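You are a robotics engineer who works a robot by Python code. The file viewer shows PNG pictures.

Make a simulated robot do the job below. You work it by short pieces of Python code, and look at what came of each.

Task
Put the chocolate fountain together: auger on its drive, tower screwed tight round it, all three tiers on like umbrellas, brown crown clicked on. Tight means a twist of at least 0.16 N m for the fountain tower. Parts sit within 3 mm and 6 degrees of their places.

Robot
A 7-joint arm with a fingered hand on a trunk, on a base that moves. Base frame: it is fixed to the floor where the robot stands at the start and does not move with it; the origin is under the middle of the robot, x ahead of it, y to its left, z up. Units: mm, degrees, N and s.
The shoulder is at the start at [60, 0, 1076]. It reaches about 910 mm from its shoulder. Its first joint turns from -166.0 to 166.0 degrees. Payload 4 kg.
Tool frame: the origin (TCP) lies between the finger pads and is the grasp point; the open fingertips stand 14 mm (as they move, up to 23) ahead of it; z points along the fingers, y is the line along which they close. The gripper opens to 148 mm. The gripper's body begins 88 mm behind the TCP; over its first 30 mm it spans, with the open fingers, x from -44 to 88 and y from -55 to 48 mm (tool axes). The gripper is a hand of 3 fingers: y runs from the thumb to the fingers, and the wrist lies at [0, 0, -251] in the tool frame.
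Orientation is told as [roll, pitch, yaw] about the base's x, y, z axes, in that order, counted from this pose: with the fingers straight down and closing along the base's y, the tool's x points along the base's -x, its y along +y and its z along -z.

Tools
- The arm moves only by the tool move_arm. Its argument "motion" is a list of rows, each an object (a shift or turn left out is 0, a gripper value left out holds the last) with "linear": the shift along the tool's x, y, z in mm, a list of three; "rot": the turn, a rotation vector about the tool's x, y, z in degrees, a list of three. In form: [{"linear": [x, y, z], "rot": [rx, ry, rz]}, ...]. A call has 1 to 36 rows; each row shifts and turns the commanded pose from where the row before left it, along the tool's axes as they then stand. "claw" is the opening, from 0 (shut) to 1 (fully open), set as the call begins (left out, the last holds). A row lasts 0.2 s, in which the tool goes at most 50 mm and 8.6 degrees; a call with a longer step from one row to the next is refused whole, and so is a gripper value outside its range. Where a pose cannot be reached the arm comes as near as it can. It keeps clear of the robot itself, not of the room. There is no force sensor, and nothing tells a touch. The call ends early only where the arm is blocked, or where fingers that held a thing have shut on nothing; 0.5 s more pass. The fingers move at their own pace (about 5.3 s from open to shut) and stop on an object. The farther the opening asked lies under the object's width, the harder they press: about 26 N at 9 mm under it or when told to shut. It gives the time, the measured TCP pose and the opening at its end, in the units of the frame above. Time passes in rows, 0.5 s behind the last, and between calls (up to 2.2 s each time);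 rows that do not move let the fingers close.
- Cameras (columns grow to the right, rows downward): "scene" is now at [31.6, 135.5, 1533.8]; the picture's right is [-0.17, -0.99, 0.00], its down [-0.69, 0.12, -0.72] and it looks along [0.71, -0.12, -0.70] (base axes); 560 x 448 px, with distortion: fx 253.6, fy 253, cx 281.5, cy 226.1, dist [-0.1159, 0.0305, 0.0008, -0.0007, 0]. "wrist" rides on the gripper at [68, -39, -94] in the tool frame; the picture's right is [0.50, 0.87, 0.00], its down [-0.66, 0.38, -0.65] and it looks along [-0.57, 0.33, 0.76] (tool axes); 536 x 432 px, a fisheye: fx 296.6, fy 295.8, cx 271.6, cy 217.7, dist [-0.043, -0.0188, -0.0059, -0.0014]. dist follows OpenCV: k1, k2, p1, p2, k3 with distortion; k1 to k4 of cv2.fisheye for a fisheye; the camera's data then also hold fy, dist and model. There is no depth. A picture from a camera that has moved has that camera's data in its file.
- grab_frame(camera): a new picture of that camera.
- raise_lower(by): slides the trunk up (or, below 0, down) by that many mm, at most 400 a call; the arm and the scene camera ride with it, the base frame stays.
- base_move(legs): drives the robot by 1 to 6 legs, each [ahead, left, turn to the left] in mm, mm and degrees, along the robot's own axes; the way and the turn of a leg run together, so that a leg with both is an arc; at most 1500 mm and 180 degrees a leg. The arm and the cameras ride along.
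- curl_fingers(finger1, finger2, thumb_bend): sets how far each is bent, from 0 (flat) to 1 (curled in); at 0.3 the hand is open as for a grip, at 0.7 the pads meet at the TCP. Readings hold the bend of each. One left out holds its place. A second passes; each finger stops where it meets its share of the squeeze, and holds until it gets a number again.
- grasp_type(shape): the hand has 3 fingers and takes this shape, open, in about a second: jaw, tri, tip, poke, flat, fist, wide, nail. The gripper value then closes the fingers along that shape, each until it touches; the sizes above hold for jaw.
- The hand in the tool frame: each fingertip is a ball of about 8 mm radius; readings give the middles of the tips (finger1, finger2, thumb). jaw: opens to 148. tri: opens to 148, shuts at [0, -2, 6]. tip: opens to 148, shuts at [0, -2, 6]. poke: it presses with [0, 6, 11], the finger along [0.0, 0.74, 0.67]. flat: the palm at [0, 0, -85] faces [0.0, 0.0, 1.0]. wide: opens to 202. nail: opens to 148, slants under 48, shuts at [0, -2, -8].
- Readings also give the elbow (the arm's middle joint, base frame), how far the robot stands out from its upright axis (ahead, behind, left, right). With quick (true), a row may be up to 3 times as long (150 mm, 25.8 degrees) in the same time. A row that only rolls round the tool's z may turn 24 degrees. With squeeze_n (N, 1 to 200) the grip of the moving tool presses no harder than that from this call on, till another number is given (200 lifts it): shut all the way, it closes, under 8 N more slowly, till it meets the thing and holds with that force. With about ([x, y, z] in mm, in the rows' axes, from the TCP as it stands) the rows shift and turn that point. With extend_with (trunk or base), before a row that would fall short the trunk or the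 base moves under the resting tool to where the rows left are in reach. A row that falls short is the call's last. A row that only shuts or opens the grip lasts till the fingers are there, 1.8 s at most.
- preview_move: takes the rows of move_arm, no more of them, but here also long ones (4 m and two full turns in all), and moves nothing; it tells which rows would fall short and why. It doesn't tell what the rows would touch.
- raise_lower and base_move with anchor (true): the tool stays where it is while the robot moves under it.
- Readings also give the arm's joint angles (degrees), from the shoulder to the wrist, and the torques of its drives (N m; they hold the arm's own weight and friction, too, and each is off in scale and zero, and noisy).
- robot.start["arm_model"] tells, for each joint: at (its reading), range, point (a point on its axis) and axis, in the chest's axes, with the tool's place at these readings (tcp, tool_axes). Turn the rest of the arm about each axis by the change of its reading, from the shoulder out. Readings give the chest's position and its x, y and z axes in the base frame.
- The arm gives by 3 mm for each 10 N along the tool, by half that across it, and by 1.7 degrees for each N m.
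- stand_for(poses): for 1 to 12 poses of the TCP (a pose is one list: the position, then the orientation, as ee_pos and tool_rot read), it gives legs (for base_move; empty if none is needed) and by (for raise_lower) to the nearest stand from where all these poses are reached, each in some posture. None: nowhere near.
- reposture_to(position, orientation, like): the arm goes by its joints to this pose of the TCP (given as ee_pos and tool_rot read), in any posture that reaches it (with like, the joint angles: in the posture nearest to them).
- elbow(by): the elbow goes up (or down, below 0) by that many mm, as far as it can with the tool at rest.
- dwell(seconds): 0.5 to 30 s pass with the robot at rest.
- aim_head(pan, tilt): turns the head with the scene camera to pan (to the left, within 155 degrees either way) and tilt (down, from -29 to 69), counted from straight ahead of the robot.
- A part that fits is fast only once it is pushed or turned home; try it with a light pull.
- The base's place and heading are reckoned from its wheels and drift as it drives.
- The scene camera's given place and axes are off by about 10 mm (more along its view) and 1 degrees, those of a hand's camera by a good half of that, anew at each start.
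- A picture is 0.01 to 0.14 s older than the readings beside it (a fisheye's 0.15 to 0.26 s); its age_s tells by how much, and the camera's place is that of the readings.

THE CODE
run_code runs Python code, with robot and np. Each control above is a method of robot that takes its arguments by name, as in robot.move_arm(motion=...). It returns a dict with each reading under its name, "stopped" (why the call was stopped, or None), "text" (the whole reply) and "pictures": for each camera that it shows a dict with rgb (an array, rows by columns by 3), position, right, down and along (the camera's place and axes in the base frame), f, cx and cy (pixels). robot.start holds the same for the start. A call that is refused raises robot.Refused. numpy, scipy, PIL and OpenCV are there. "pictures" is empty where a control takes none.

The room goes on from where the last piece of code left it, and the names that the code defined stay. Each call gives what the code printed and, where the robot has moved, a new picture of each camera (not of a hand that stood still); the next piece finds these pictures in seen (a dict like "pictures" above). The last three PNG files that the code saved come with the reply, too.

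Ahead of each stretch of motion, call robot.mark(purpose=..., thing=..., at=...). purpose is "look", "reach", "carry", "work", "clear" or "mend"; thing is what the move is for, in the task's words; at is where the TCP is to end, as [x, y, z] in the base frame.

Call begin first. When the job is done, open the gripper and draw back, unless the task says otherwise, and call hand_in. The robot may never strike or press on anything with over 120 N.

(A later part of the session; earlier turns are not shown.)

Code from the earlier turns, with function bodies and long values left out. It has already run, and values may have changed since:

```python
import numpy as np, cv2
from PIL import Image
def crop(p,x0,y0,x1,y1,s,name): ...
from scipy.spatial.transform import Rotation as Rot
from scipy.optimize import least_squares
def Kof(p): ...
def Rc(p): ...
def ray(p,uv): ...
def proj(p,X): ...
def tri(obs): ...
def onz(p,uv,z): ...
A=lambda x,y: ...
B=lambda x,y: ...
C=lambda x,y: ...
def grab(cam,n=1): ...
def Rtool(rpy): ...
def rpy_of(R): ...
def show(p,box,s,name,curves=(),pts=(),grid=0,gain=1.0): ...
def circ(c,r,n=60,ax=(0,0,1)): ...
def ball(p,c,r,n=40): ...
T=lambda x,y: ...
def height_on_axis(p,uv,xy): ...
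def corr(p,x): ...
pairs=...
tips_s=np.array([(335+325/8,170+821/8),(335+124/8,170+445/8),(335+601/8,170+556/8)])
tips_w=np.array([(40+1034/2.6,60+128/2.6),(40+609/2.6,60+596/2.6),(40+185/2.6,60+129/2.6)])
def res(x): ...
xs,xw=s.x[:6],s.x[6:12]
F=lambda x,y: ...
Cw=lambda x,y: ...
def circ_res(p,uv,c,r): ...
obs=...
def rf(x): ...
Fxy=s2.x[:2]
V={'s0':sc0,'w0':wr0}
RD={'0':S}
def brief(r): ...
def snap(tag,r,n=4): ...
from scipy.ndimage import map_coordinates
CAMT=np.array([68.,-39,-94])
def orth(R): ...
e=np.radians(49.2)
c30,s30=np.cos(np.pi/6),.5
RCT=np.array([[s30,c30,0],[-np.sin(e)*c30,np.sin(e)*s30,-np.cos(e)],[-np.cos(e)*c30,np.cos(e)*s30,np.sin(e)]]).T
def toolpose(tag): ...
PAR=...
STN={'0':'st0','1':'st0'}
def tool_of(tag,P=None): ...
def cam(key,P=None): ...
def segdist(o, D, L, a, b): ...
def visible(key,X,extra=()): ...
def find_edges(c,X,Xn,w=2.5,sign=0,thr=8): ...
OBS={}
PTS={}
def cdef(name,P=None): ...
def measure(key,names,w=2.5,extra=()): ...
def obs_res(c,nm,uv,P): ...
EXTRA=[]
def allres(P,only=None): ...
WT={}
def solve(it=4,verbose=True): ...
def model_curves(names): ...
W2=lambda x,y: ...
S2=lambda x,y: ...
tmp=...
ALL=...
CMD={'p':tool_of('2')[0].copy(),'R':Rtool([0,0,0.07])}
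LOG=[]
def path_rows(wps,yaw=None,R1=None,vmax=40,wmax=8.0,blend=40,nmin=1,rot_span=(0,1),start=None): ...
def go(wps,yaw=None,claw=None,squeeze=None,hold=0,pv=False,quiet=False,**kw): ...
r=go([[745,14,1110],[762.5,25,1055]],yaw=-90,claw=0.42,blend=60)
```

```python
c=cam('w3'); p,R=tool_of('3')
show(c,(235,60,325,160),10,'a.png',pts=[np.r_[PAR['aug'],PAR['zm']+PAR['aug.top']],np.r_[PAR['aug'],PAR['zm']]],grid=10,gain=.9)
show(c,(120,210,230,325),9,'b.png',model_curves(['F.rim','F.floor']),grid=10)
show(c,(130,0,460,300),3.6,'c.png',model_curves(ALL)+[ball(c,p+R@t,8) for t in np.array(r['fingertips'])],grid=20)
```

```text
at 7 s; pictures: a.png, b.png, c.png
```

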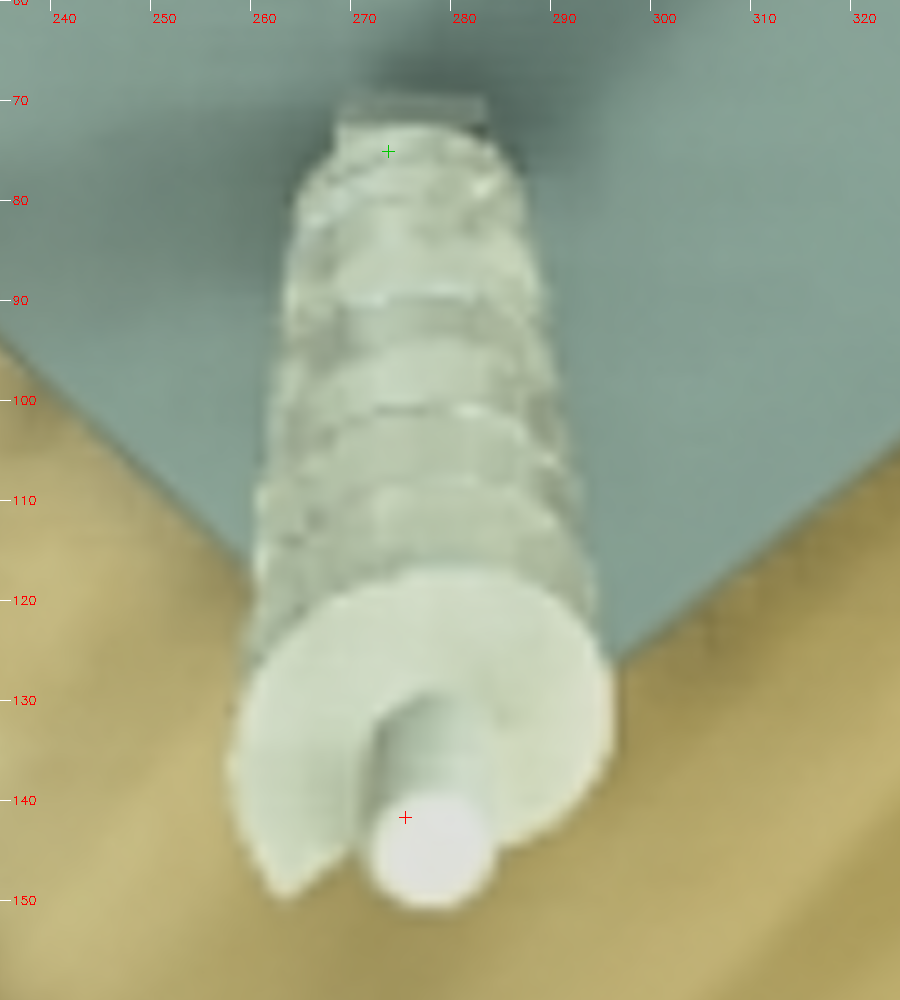

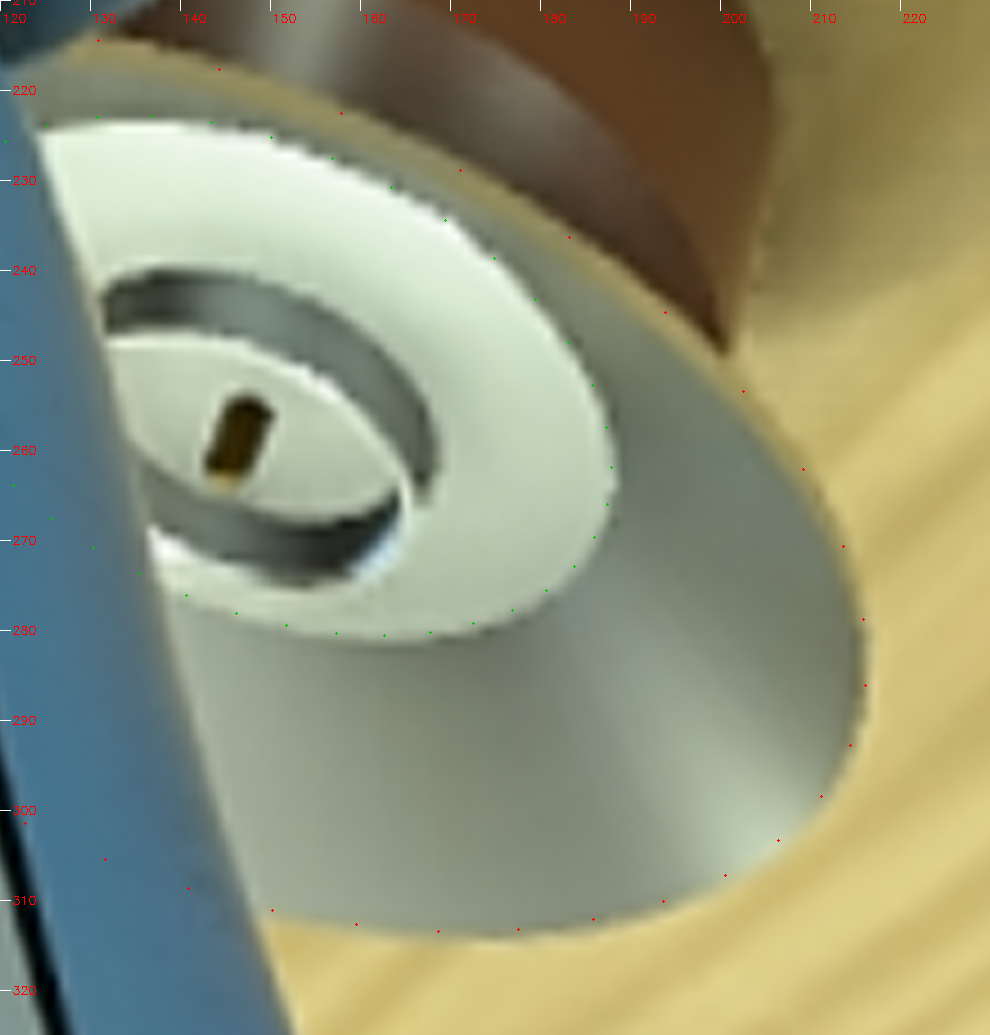

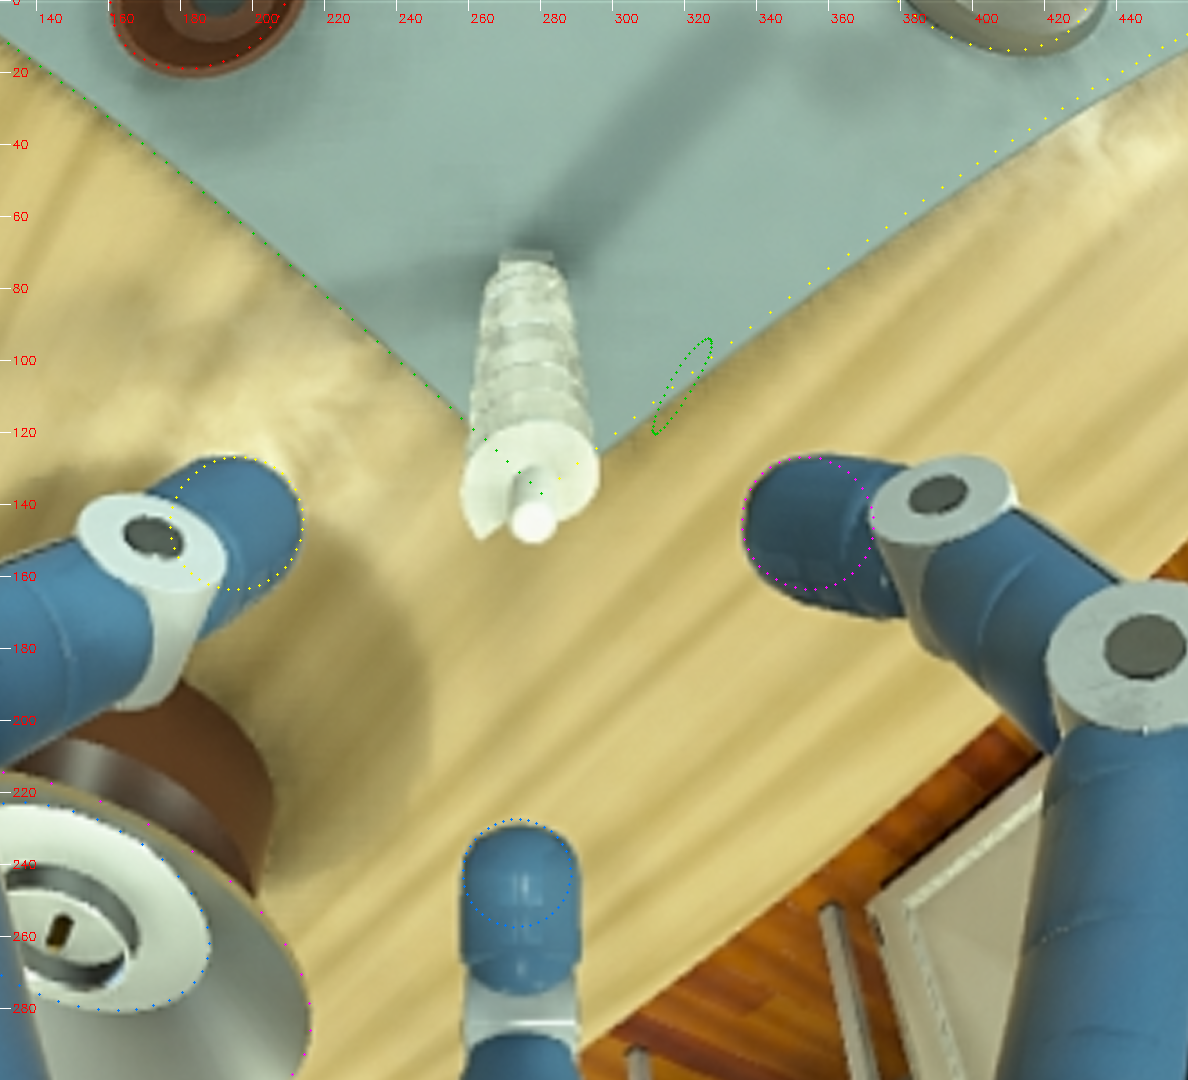

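```python
_vis=visible
def visible(key,X,extra=()):
    c=cam(key); D=X-c['position']; ok=(D@c['along'])/np.linalg.norm(D,axis=1)>.35
    if key[0]=='s':
        rd=RD[key[1:]]; extra=list(extra)+[(np.array(rd['chest position'])+[60,0,0],rd['elbow'],60)]
    return ok&_vis(key,X,extra)
PTS['w3','aug.top']=((235+432/10,60+851/10),.3)
PTS['w3','F.pin']=((120+224/9,210+480/9),.4)
PTS['w3','tips']=(np.array([(130+808/3.6,521/3.6),(130+520/3.6,880/3.6),(130+237/3.6,522/3.6)]),1.5)
for w in(3,1.5):
    for k in('w3','s3'): measure(k,ALL,w)
    solve(3,w<2)
c=cam('w3'); h=onz(c,np.array([(235+339/10,60+97/10),(235+486/10,60+93/10)]),PAR['zm'][0]); print(h,np.linalg.norm(h[1]-h[0]),np.degrees(np.arctan2(*(h[1]-h[0])[1::-1])))
zt_=PAR['zm'][0]+PAR['aug.top'][0]
print('shaft',np.linalg.norm(np.diff(onz(c,np.array([(235+36.9,145),(235+49.5,145)]),zt_),axis=0)),'flight',np.linalg.norm(np.diff(onz(c,np.array([(235+22.9,135),(235+61.7,135)]),zt_-14),axis=0)))
def boxedges(xy,z0,z1,side,ang,n=12):
    k=[np.array(xy)+side/2**.5*np.array([np.cos(np.radians(ang+45+90*i)),np.sin(np.radians(ang+45+90*i))]) for i in range(4)]; t=np.linspace(0,1,n)[:,None]; out=[]
    for i in range(4):
        for z in(z0,z1): out.append(np.r_[k[i],z]*(1-t)+t*np.r_[k[(i+1)%4],z])
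        out.append(np.r_[k[i],z0]*(1-t)+t*np.r_[k[i],z1])
    return np.vstack(out)
show(cam('w3'),(135,248,158,271),35,'a.png',grid=5); show(cam('w2'),(128,121,151,144),35,'b.png',grid=5); show(cam('s3'),(338,225,408,290),12,'c.png',grid=10)
```

```text
rms 0.5 2532
rms 0.49 2522
F [ 716.16 -253.17] +- [0.86 0.81]
F.floor [72.73 60.15] +- [0.7  0.33]
F.pin [88.95] +- [0.92]
F.rim [105.97 104.76] +- [0.73 0.4 ]
aug [764.46  23.94] +- [0.79 0.73]
aug.top [178.21] +- [0.94]
big [659.67 223.47] +- [1.19 1.19]
big.in [45.49 22.94] +- [0.44 0.35]
big.rim [ 2.2  74.99] +- [0.42 0.42]
crown [636.01  70.15] +- [0.79 0.8 ]
crown.top [29.27 26.82] +- [0.51 0.27]
d.s0 [-0.52 -0.19  0.43 -0.04 -0.    0.01] +- 
d.s1 [ 0.02 -0.27  0.47 -0.03  0.01 -0.02] +- 
d.s2 [ 0.15  0.2  -0.42  0.03 -0.   -0.  ] +- 
d.s3 [ 0.39  0.15 -0.44  0.03  0.01  0.01] +- 
d.w0 [-0.09  0.45 -0.27 -0.    0.    0.01] +- 
d.w1 [ 0.31 -0.16  0.42 -0.01 -0.   -0.02] +- 
d.w2 [-0.11 -0.4  -0.11  0.02  0.01 -0.03] +- 
d.w3 [-0.13  0.16 -0.05 -0.01  0.    0.04] +- 
mat [811.67 -40.84 957.16 433.37 645.31 530.54 498.94  55.35] +- [0.9  0.82 2.26 2.1  2.19 2.34 0.9  0.98]
mid [788.78 382.16] +- [1.81 1.71]
mid.in [39.53 18.94] +- [0.5  0.45]
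mid.rim [ 1.4  60.05] +- [0.49 0.47]
small [820.9  218.75] +- [1.38 1.25]
small.in [34.34 15.48] +- [0.42 0.4 ]
small.rim [ 0.74 44.66] +- [0.42 0.35]
st0 [-0.47  1.21  0.13] +- [1.   1.13 0.06]
tower [690.76 453.43] +- [2.54 2.05]
tower.in [186.17  11.77] +- [1.88 0.56]
xs [ 5.15 -3.24  0.92 -0.45  0.47  0.18] +- [2.12 1.85 2.26 0.11 0.15 0.15]
xw [-1.58  8.8  -5.64 -0.43 -0.25  0.28] +- [0.47 0.38 0.81 0.06 0.12 0.16]
zm [828.67] +- [1.44]
[[754.51294381  27.32714458 828.67298734]
 [768.39820097  35.88934347 828.67298734]] 16.31292788421091 31.65962593795022
shaft 7.264093532725036 flight 23.98071341028959
at 7 s; pictures: a.png, b.png, c.png
```

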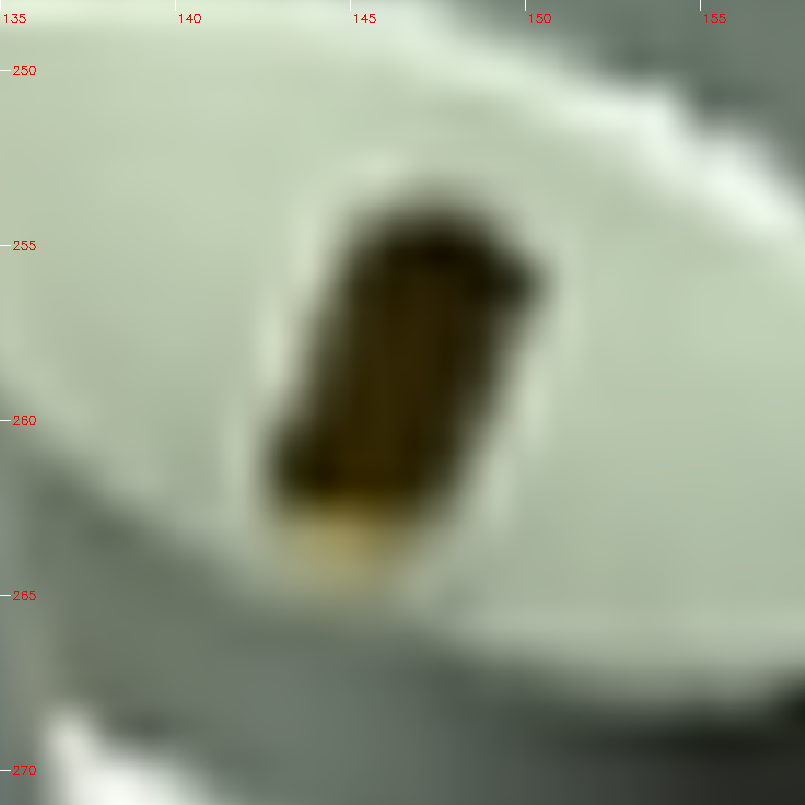

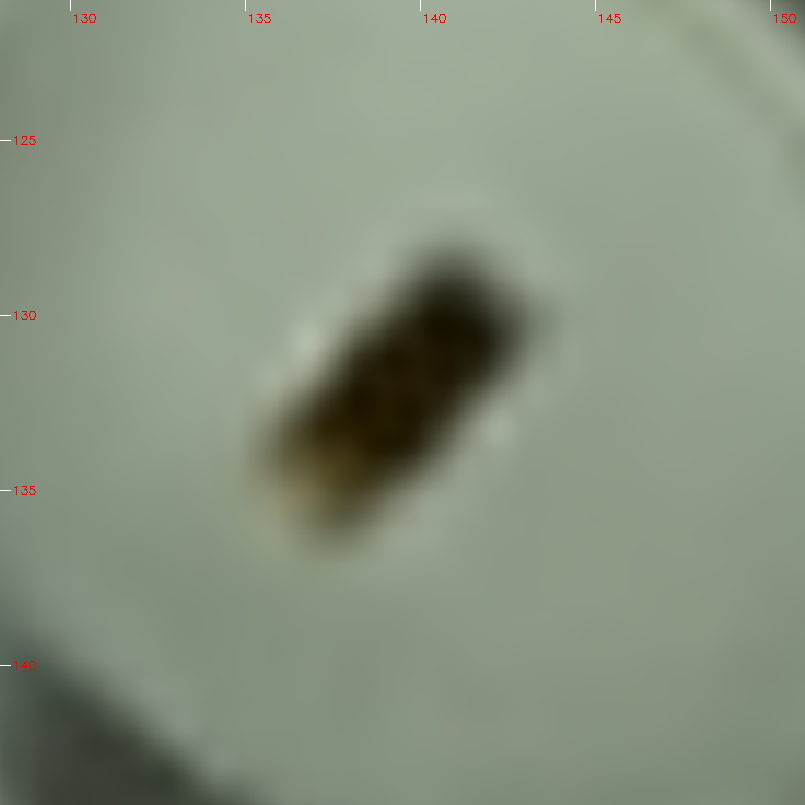

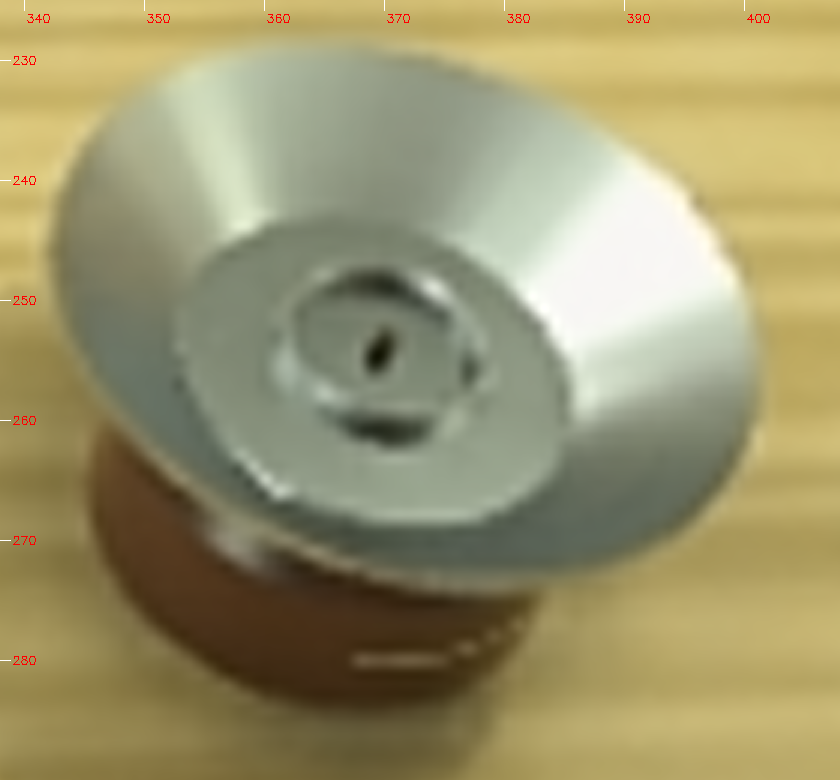

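```python
print(tool_of('3')[0]-CMD['p'])
robot.mark(purpose='reach',thing='auger',at=[764.7,24.1,948])
r=go([[764.8,24.1,1030],[764.8,24.1,948]],vmax=25); snap('4',r,2)
c=cam('w4'); p,R=tool_of('4'); print(p)
zm=PAR['zm'][0]
show(c,(150,40,400,330),3.6,'a.png',[circ(np.r_[PAR['aug'],zm+z],11.8) for z in(20,113,163)]+[circ(np.r_[PAR['aug'],zm+178.2],3.6)],[p+R@[0,0,6],p+R@[0,0,-59]],grid=20)
```

```text
[-1.02052847  0.41865823  1.13440056]
rows 7 cmd [764.8  24.1 948. ] [  0.   0. -90.] err [-0.7 -1.2  1. ] rot [-0.2, 0.2, -90.0] w 62.3 stopped None
{'stopped': None, 'time': 8.7, 'ee_pos': [764.1, 22.9, 949.0], 'tool_rot': [-0.2, 0.2, -90.0], 'gripper_width': 62.3, 'bend': [0.53, 0.53, 0.53], 'fingertips': [[33.9, 19.4, 6.3], [-33.6, 18.5, 5.5], [0.2, -39.3, 6.0]], 'joint angles': [-28.7, 53.6, -48.1, 85.6, 43.5, 60.9, -29.7], 'joint torques': [0.37, -15.61, -4.93, -5.0, 0.05, 0.11, 0.03], 'elbow': [497.4, 147.1, 1337.0], 'chest position': [171.8, 32.1, 1155.3], 'robot x, y, heading': [169.7, 30.5, 0.2]}
[764.49053317  23.24805316 948.81235024]
at 9 s; pictures: scene, wrist, a.png
```

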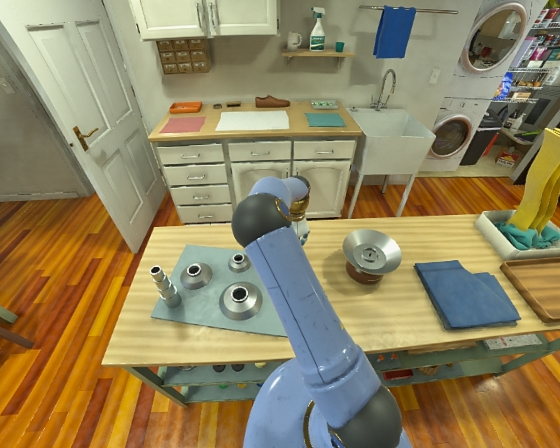

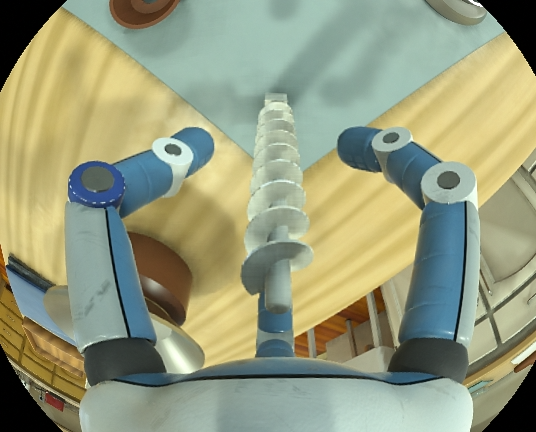

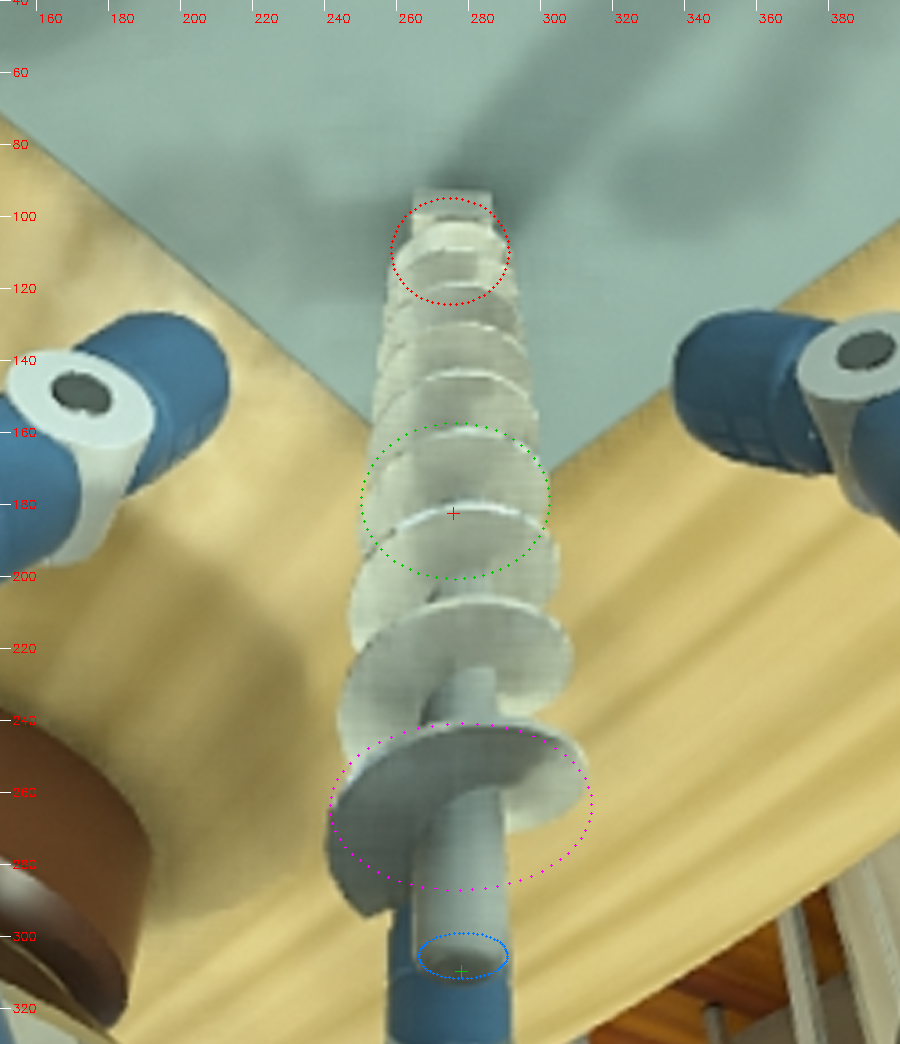

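```python
def grip(claw,squeeze=None,n=1):
    args={'motion':[{'linear':[0,0,0]}]*n,'claw':float(claw)}
    if squeeze is not None: args['squeeze_n']=squeeze
    r=robot.move_arm(**args); r['cmd']=(CMD['p'].copy(),CMD['R'].copy()); LOG.append({k:v for k,v in r.items() if k!='pictures'}); brief(r); return r
PTS['w4','aug.top']=((150+462/3.6,40+963/3.6),1.)
measure('w4',['mat0','mat3','crown.top','small.rim'],3)
r=grip(0,10); snap('5',r,2)
c=cam('w5'); p,R=tool_of('5')
show(c,(150,40,400,330),3.6,'a.png',[circ(np.r_[PAR['aug'],zm+z],11.8) for z in(20,113,163)]+[circ(np.r_[PAR['aug'],zm+178.2],3.6)],[p+R@[0,0,6],p+R@[0,0,-59]],grid=20)
```

```text
{'stopped': None, 'time': 11.1, 'ee_pos': [764.2, 23.2, 949.0], 'tool_rot': [-0.2, 0.1, -89.8], 'gripper_width': 19.8, 'bend': [0.65, 0.67, 0.65], 'fingertips': [[15.5, 9.0, 5.2], [-13.2, 8.2, 5.0], [0.3, -16.0, 5.2]], 'joint angles': [-28.7, 53.6, -48.1, 85.6, 43.5, 60.9, -29.7], 'joint torques': [0.18, -16.19, -5.39, -4.9, 0.0, 0.05, 0.01], 'elbow': [497.4, 147.1, 1337.0], 'chest position': [171.9, 32.1, 1155.3], 'robot x, y, heading': [169.7, 30.5, 0.2]}
at 11 s; pictures: scene, wrist, a.png
```

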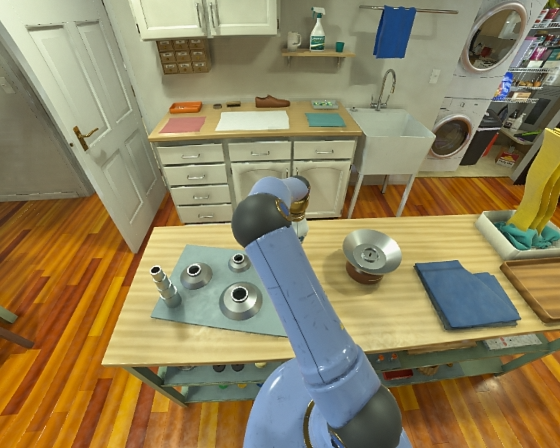

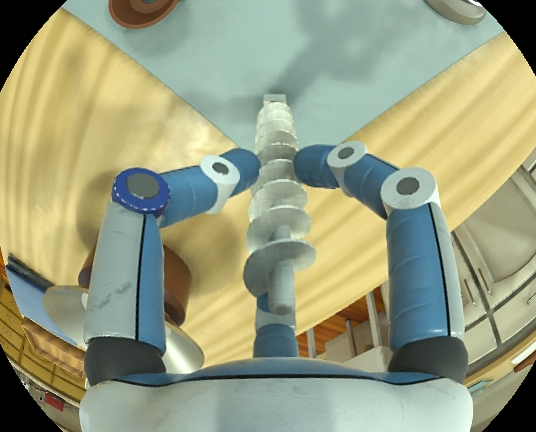

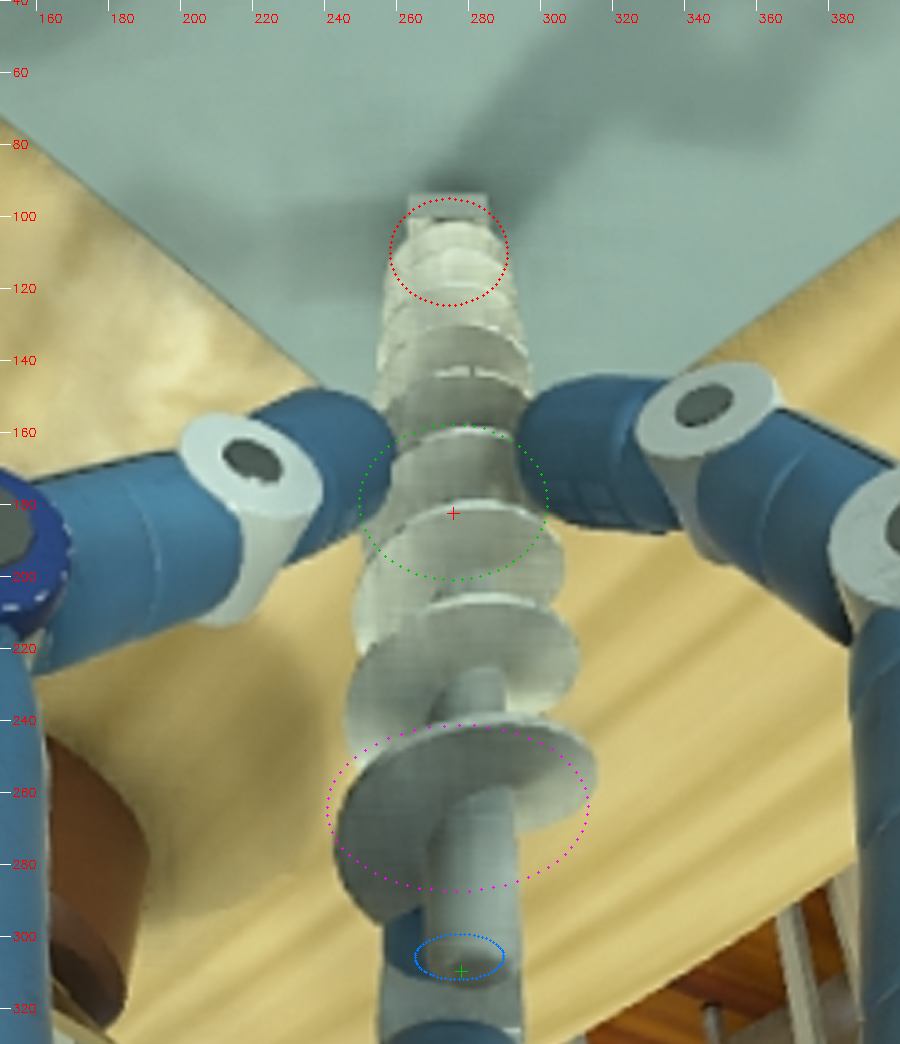

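```python
robot.mark(purpose='carry',thing='auger',at=[716.2,-253.2,1022])
r=go([[764.8,24.1,1100],[716.4,-253.0,1100],[716.4,-253.0,1079]],yaw=-142,blend=[70,40],rot_span=(.15,.95)); snap('6',r)
c=cam('w6'); p,R=tool_of('6')
show(c,(235,45,315,125),12,'a.png',pts=[np.r_[PAR['F'],zm+PAR['F.pin']]],grid=10)
show(c,(130,0,420,200),4,'b.png',model_curves(['F.rim','F.floor']),grid=20)
show(cam('s6'),(330,170,430,290),8,'c.png',model_curves(['F.rim','F.floor']),[p+R@[0,0,120]],grid=10)
```

```text
rows 13 cmd [ 716.4 -253.  1079. ] [   0.    0. -142.] err [-0.7 -1.3 -0.3] rot [-0.1, 0.0, -142.2] w 19.7 stopped None
{'stopped': None, 'time': 14.4, 'ee_pos': [715.7, -254.3, 1078.7], 'tool_rot': [-0.1, 0.0, -142.2], 'gripper_width': 19.7, 'bend': [0.65, 0.66, 0.65], 'fingertips': [[15.5, 9.0, 5.2], [-12.3, 8.5, 5.9], [0.3, -16.0, 5.2]], 'joint angles': [0.4, 52.7, -61.7, 68.0, 44.8, 83.0, -3.4], 'joint torques': [0.24, -15.97, -5.89, -5.21, 0.07, 0.13, 0.03], 'elbow': [513.7, -0.4, 1344.7], 'chest position': [173.9, 32.4, 1153.1], 'robot x, y, heading': [169.7, 30.5, 0.2]}
at 14 s; pictures: scene, wrist, a.png, b.png, c.png
```

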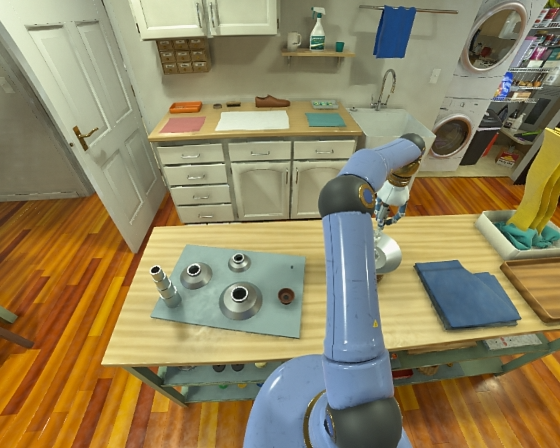

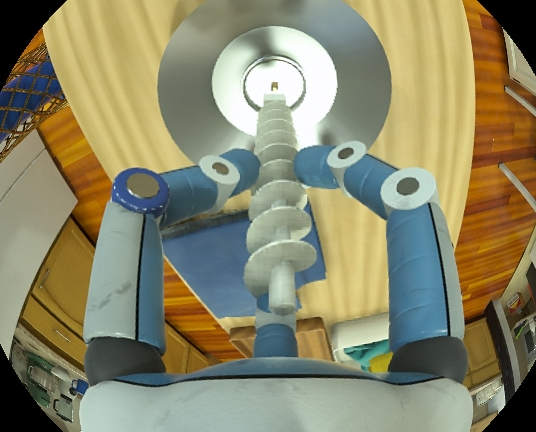

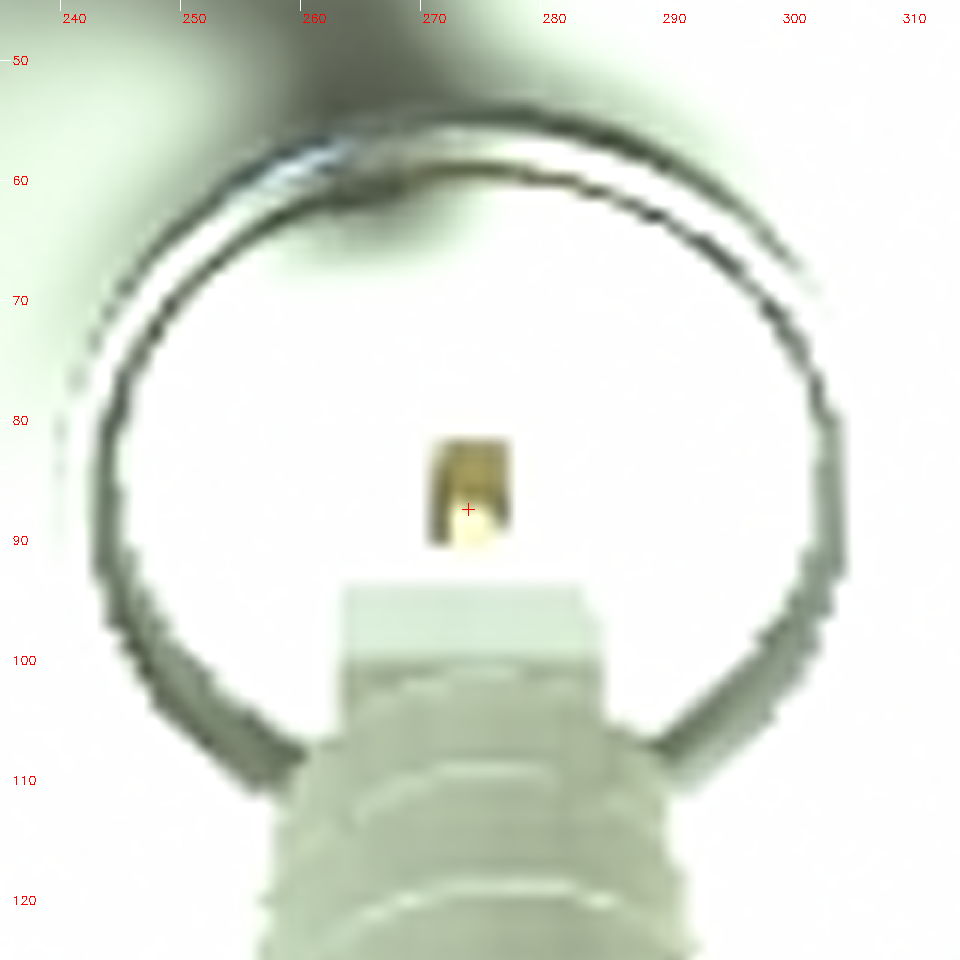

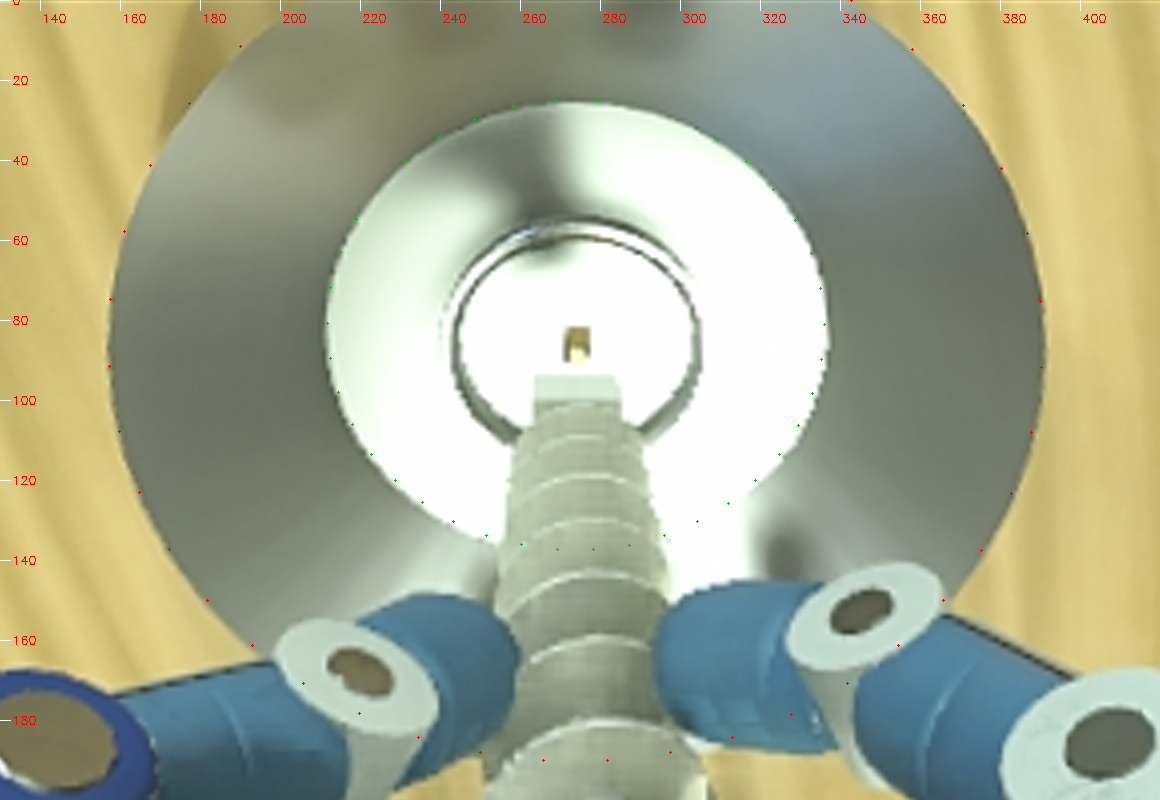

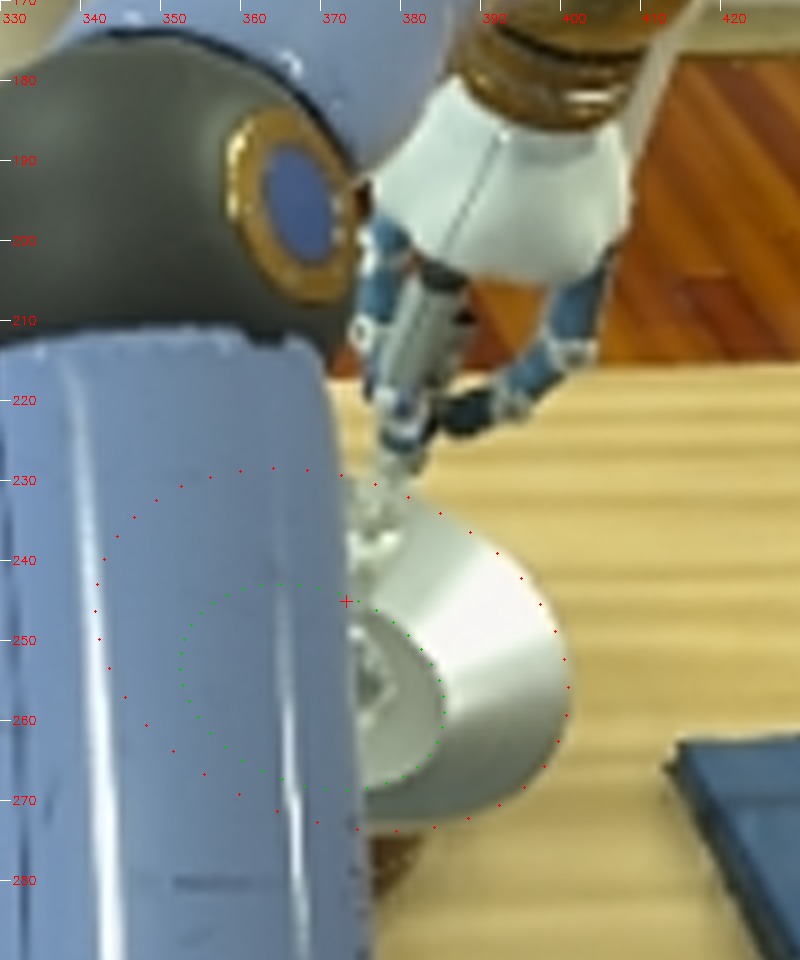

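```python
p,R=tool_of('6'); ex=[(p+R@[0,0,-60],p+R@[0,0,120],15)]
PTS['w6','F.pin']=((274.2,88.2),.4)
measure('w6',['F.rim','F.floor'],2,ex); solve(3,False)
for k in('F','F.floor','F.pin','F.rim','zm','xw','aug','aug.top','d.w6','d.w4'): print(k,PAR[k].round(2))
zm=PAR['zm'][0]; c=cam('w6'); p,R=tool_of('6'); dz=tool_of('5')[0][2]-zm; print(p,dz)
def hubpos(c,uv,z):
    h=onz(c,np.array(uv),z); t=h[1]-h[0]; L=np.linalg.norm(t); t/=L; n=np.cross([0,0,1],t); n*=np.sign(n@(h[0]-c['position']))
    return (h.mean(0)+n*8).round(2),round(L,2),round(np.degrees(np.arctan2(n[1],n[0])),1)
print('hub on mat',hubpos(cam('w4'),[(150+413/3.6,40+190/3.6),(150+491/3.6,40+189/3.6)],zm))
hb=hubpos(c,[(263.5,93.9),(284.8,93.8)],p[2]-dz); print('hub',hb)
show(c,(255,70,295,110),24,'a.png',[boxedges(PAR['F'],zm+PAR['F.floor'][0],zm+PAR['F.pin'][0],6,68),boxedges(hb[0][:2],hb[0][2],hb[0][2]+16,16,69)],grid=10)
```

```text
rms 0.49 2643
F [ 715.94 -253.72]
F.floor [72.79 60.34]
F.pin [88.59]
F.rim [106.02 104.83]
zm [829.3]
xw [-1.53  8.64 -5.93 -0.48 -0.3   0.3 ]
aug [764.6   23.53]
aug.top [177.8]
d.w6 [ 0.04  0.52 -0.28  0.01 -0.    0.  ]
d.w4 [-0.09  0.19 -0.18 -0.01  0.    0.03]
[ 715.81075647 -253.31251321 1078.01361517] 119.53159136123463
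hub on mat (array([764.9 ,  24.45, 829.3 ]), np.float64(16.7), np.float64(-59.3))
hub (array([ 715.38, -254.19,  958.48]), np.float64(16.45), np.float64(-112.1))
at 14 s; pictures: a.png
```

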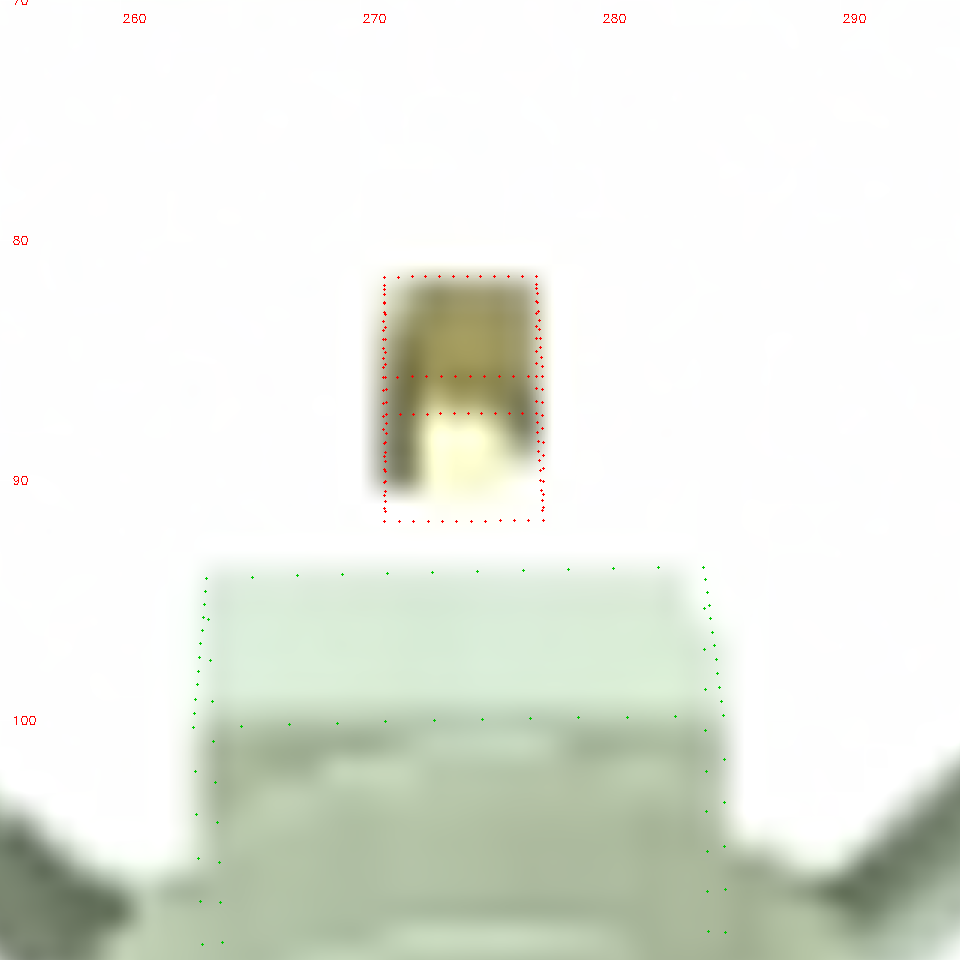

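```python
r=go([[716.8,-252.6,1050],[716.8,-252.6,1030]],vmax=9); snap('7',r,2)
def sidebyside(keys,box,s,name,gain=1.):
    ims=[]
    for k in keys: show(V[k],box,s,name,grid=20,gain=gain); ims.append(np.array(Image.open(name)))
    Image.fromarray(np.hstack(ims)).save(name)
sidebyside(['w6','w7'],(210,50,340,330),4,'a.png')
```

```text
rows 8 cmd [ 716.8 -252.6 1030. ] [   0.    0. -142.] err [0.2 2.1 1.7] rot [-0.1, 0.0, -142.2] w 19.8 stopped None
{'stopped': None, 'time': 16.3, 'ee_pos': [717.0, -250.5, 1031.7], 'tool_rot': [-0.1, 0.0, -142.2], 'gripper_width': 19.8, 'bend': [0.65, 0.66, 0.65], 'fingertips': [[15.5, 9.0, 5.2], [-13.2, 7.2, 6.0], [0.3, -16.0, 5.2]], 'joint angles': [-0.1, 55.1, -59.2, 72.5, 46.3, 76.8, -4.9], 'joint torques': [0.4, -16.02, -5.31, -4.54, 0.1, 0.02, -0.04], 'elbow': [518.4, 1.9, 1331.7], 'chest position': [173.9, 32.4, 1153.1], 'robot x, y, heading': [169.7, 30.5, 0.2]}
at 16 s; pictures: scene, wrist, a.png
```

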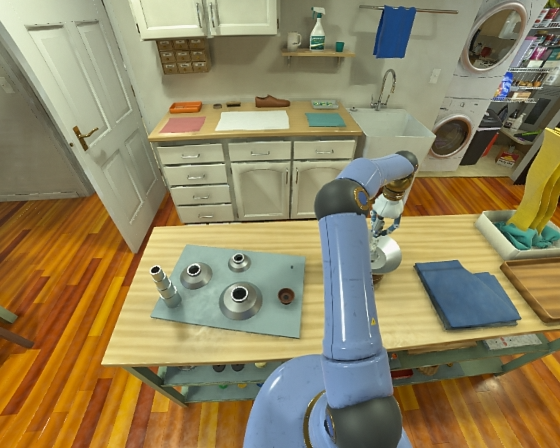

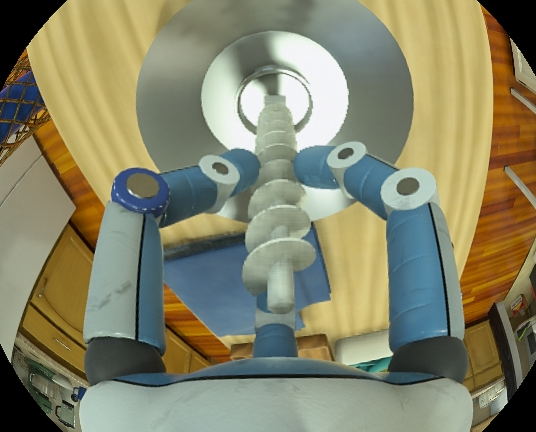

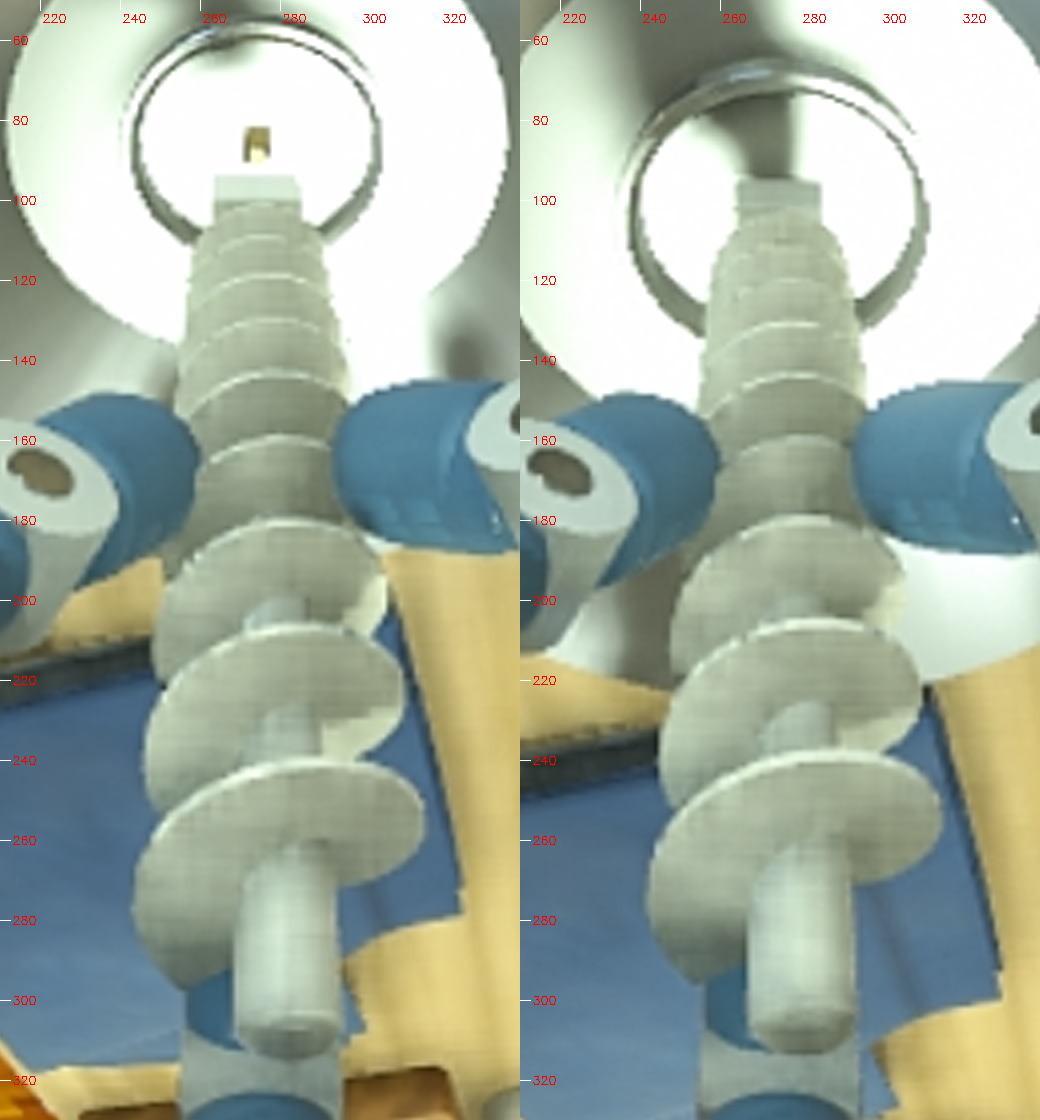

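```python
def locate(tag,names,ex=(),w=(3,1.5)):
    k='w'+tag; PAR.setdefault('d.'+k,np.zeros(6))
    for ww in w:
        measure(k,names,ww,ex)
        def f(x):
            P=dict(PAR); P['d.'+k]=x; c=cam(k,P)
            return np.concatenate([obs_res(c,nm,OBS[k,nm],P)/.5 for nm in names if (k,nm) in OBS]+[x/[.9,.9,.9,.05,.05,.05]])
        s=least_squares(f,PAR['d.'+k],loss='soft_l1'); PAR['d.'+k]=s.x
    p,R=tool_of(tag); print('located',tag,p.round(2),rpy_of(R).round(2),'minus cmd',(p-RD[tag]['cmd'][0]).round(2),'d',s.x.round(2),'n',len(s.fun),'rms',np.std(s.fun).round(2)); return p,R
p,R=tool_of('7'); p,R=locate('7',['F.rim','F.floor'],[(p+R@[0,0,-60],p+R@[0,0,120],15)])
print(hubpos(cam('w7'),[(210+218/4,50+180/4),(210+302/4,50+181/4)],p[2]-dz), zm+PAR['F.floor'][0])
```

```text
located 7 [ 716.35 -251.89 1028.77] [  -0.01   -0.06 -142.17] minus cmd [-0.45  0.71 -1.23] d [-0.33 -1.33 -2.27  0.    0.   -0.  ] n 52 rms 0.63
(array([ 715.99, -254.11,  909.24]), np.float64(16.25), np.float64(-113.1)) 902.0894857051019
at 16 s; pictures: none, as the robot has not moved
```

```python
robot.mark(purpose='work',thing='auger',at=[716,-253.7,1020])
r=go([[716.4,-253.8,1019.5]],vmax=4); snap('8',r,2)
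p,R=tool_of('8'); p,R=locate('8',['F.rim','F.floor'],[(p+R@[0,0,-60],p+R@[0,0,120],15)])
sidebyside(['w7','w8'],(210,50,340,330),4,'a.png')
```

```text
rows 4 cmd [ 716.4 -253.8 1019.5] [   0.    0. -142.] err [-0.3  0.4  1.2] rot [-0.1, 0.0, -142.2] w 20.0 stopped None
{'stopped': None, 'time': 17.4, 'ee_pos': [716.1, -253.4, 1020.7], 'tool_rot': [-0.1, 0.0, -142.2], 'gripper_width': 20.0, 'bend': [0.65, 0.66, 0.65], 'fingertips': [[15.5, 9.0, 5.2], [-13.2, 7.2, 6.0], [0.3, -16.0, 5.2]], 'joint angles': [0.1, 55.8, -58.6, 73.1, 46.6, 75.6, -5.2], 'joint torques': [0.02, -16.35, -5.2, -4.3, 0.09, 0.1, 0.0], 'elbow': [520.9, 1.5, 1327.7], 'chest position': [173.8, 32.4, 1153.1], 'robot x, y, heading': [169.7, 30.5, 0.2]}
located 8 [ 716.23 -252.94 1019.04] [  -0.03   -0.04 -142.17] minus cmd [-0.17  0.86 -0.46] d [-0.12  0.03 -1.28  0.01 -0.   -0.  ] n 51 rms 0.39
at 17 s; pictures: scene, wrist, a.png
```

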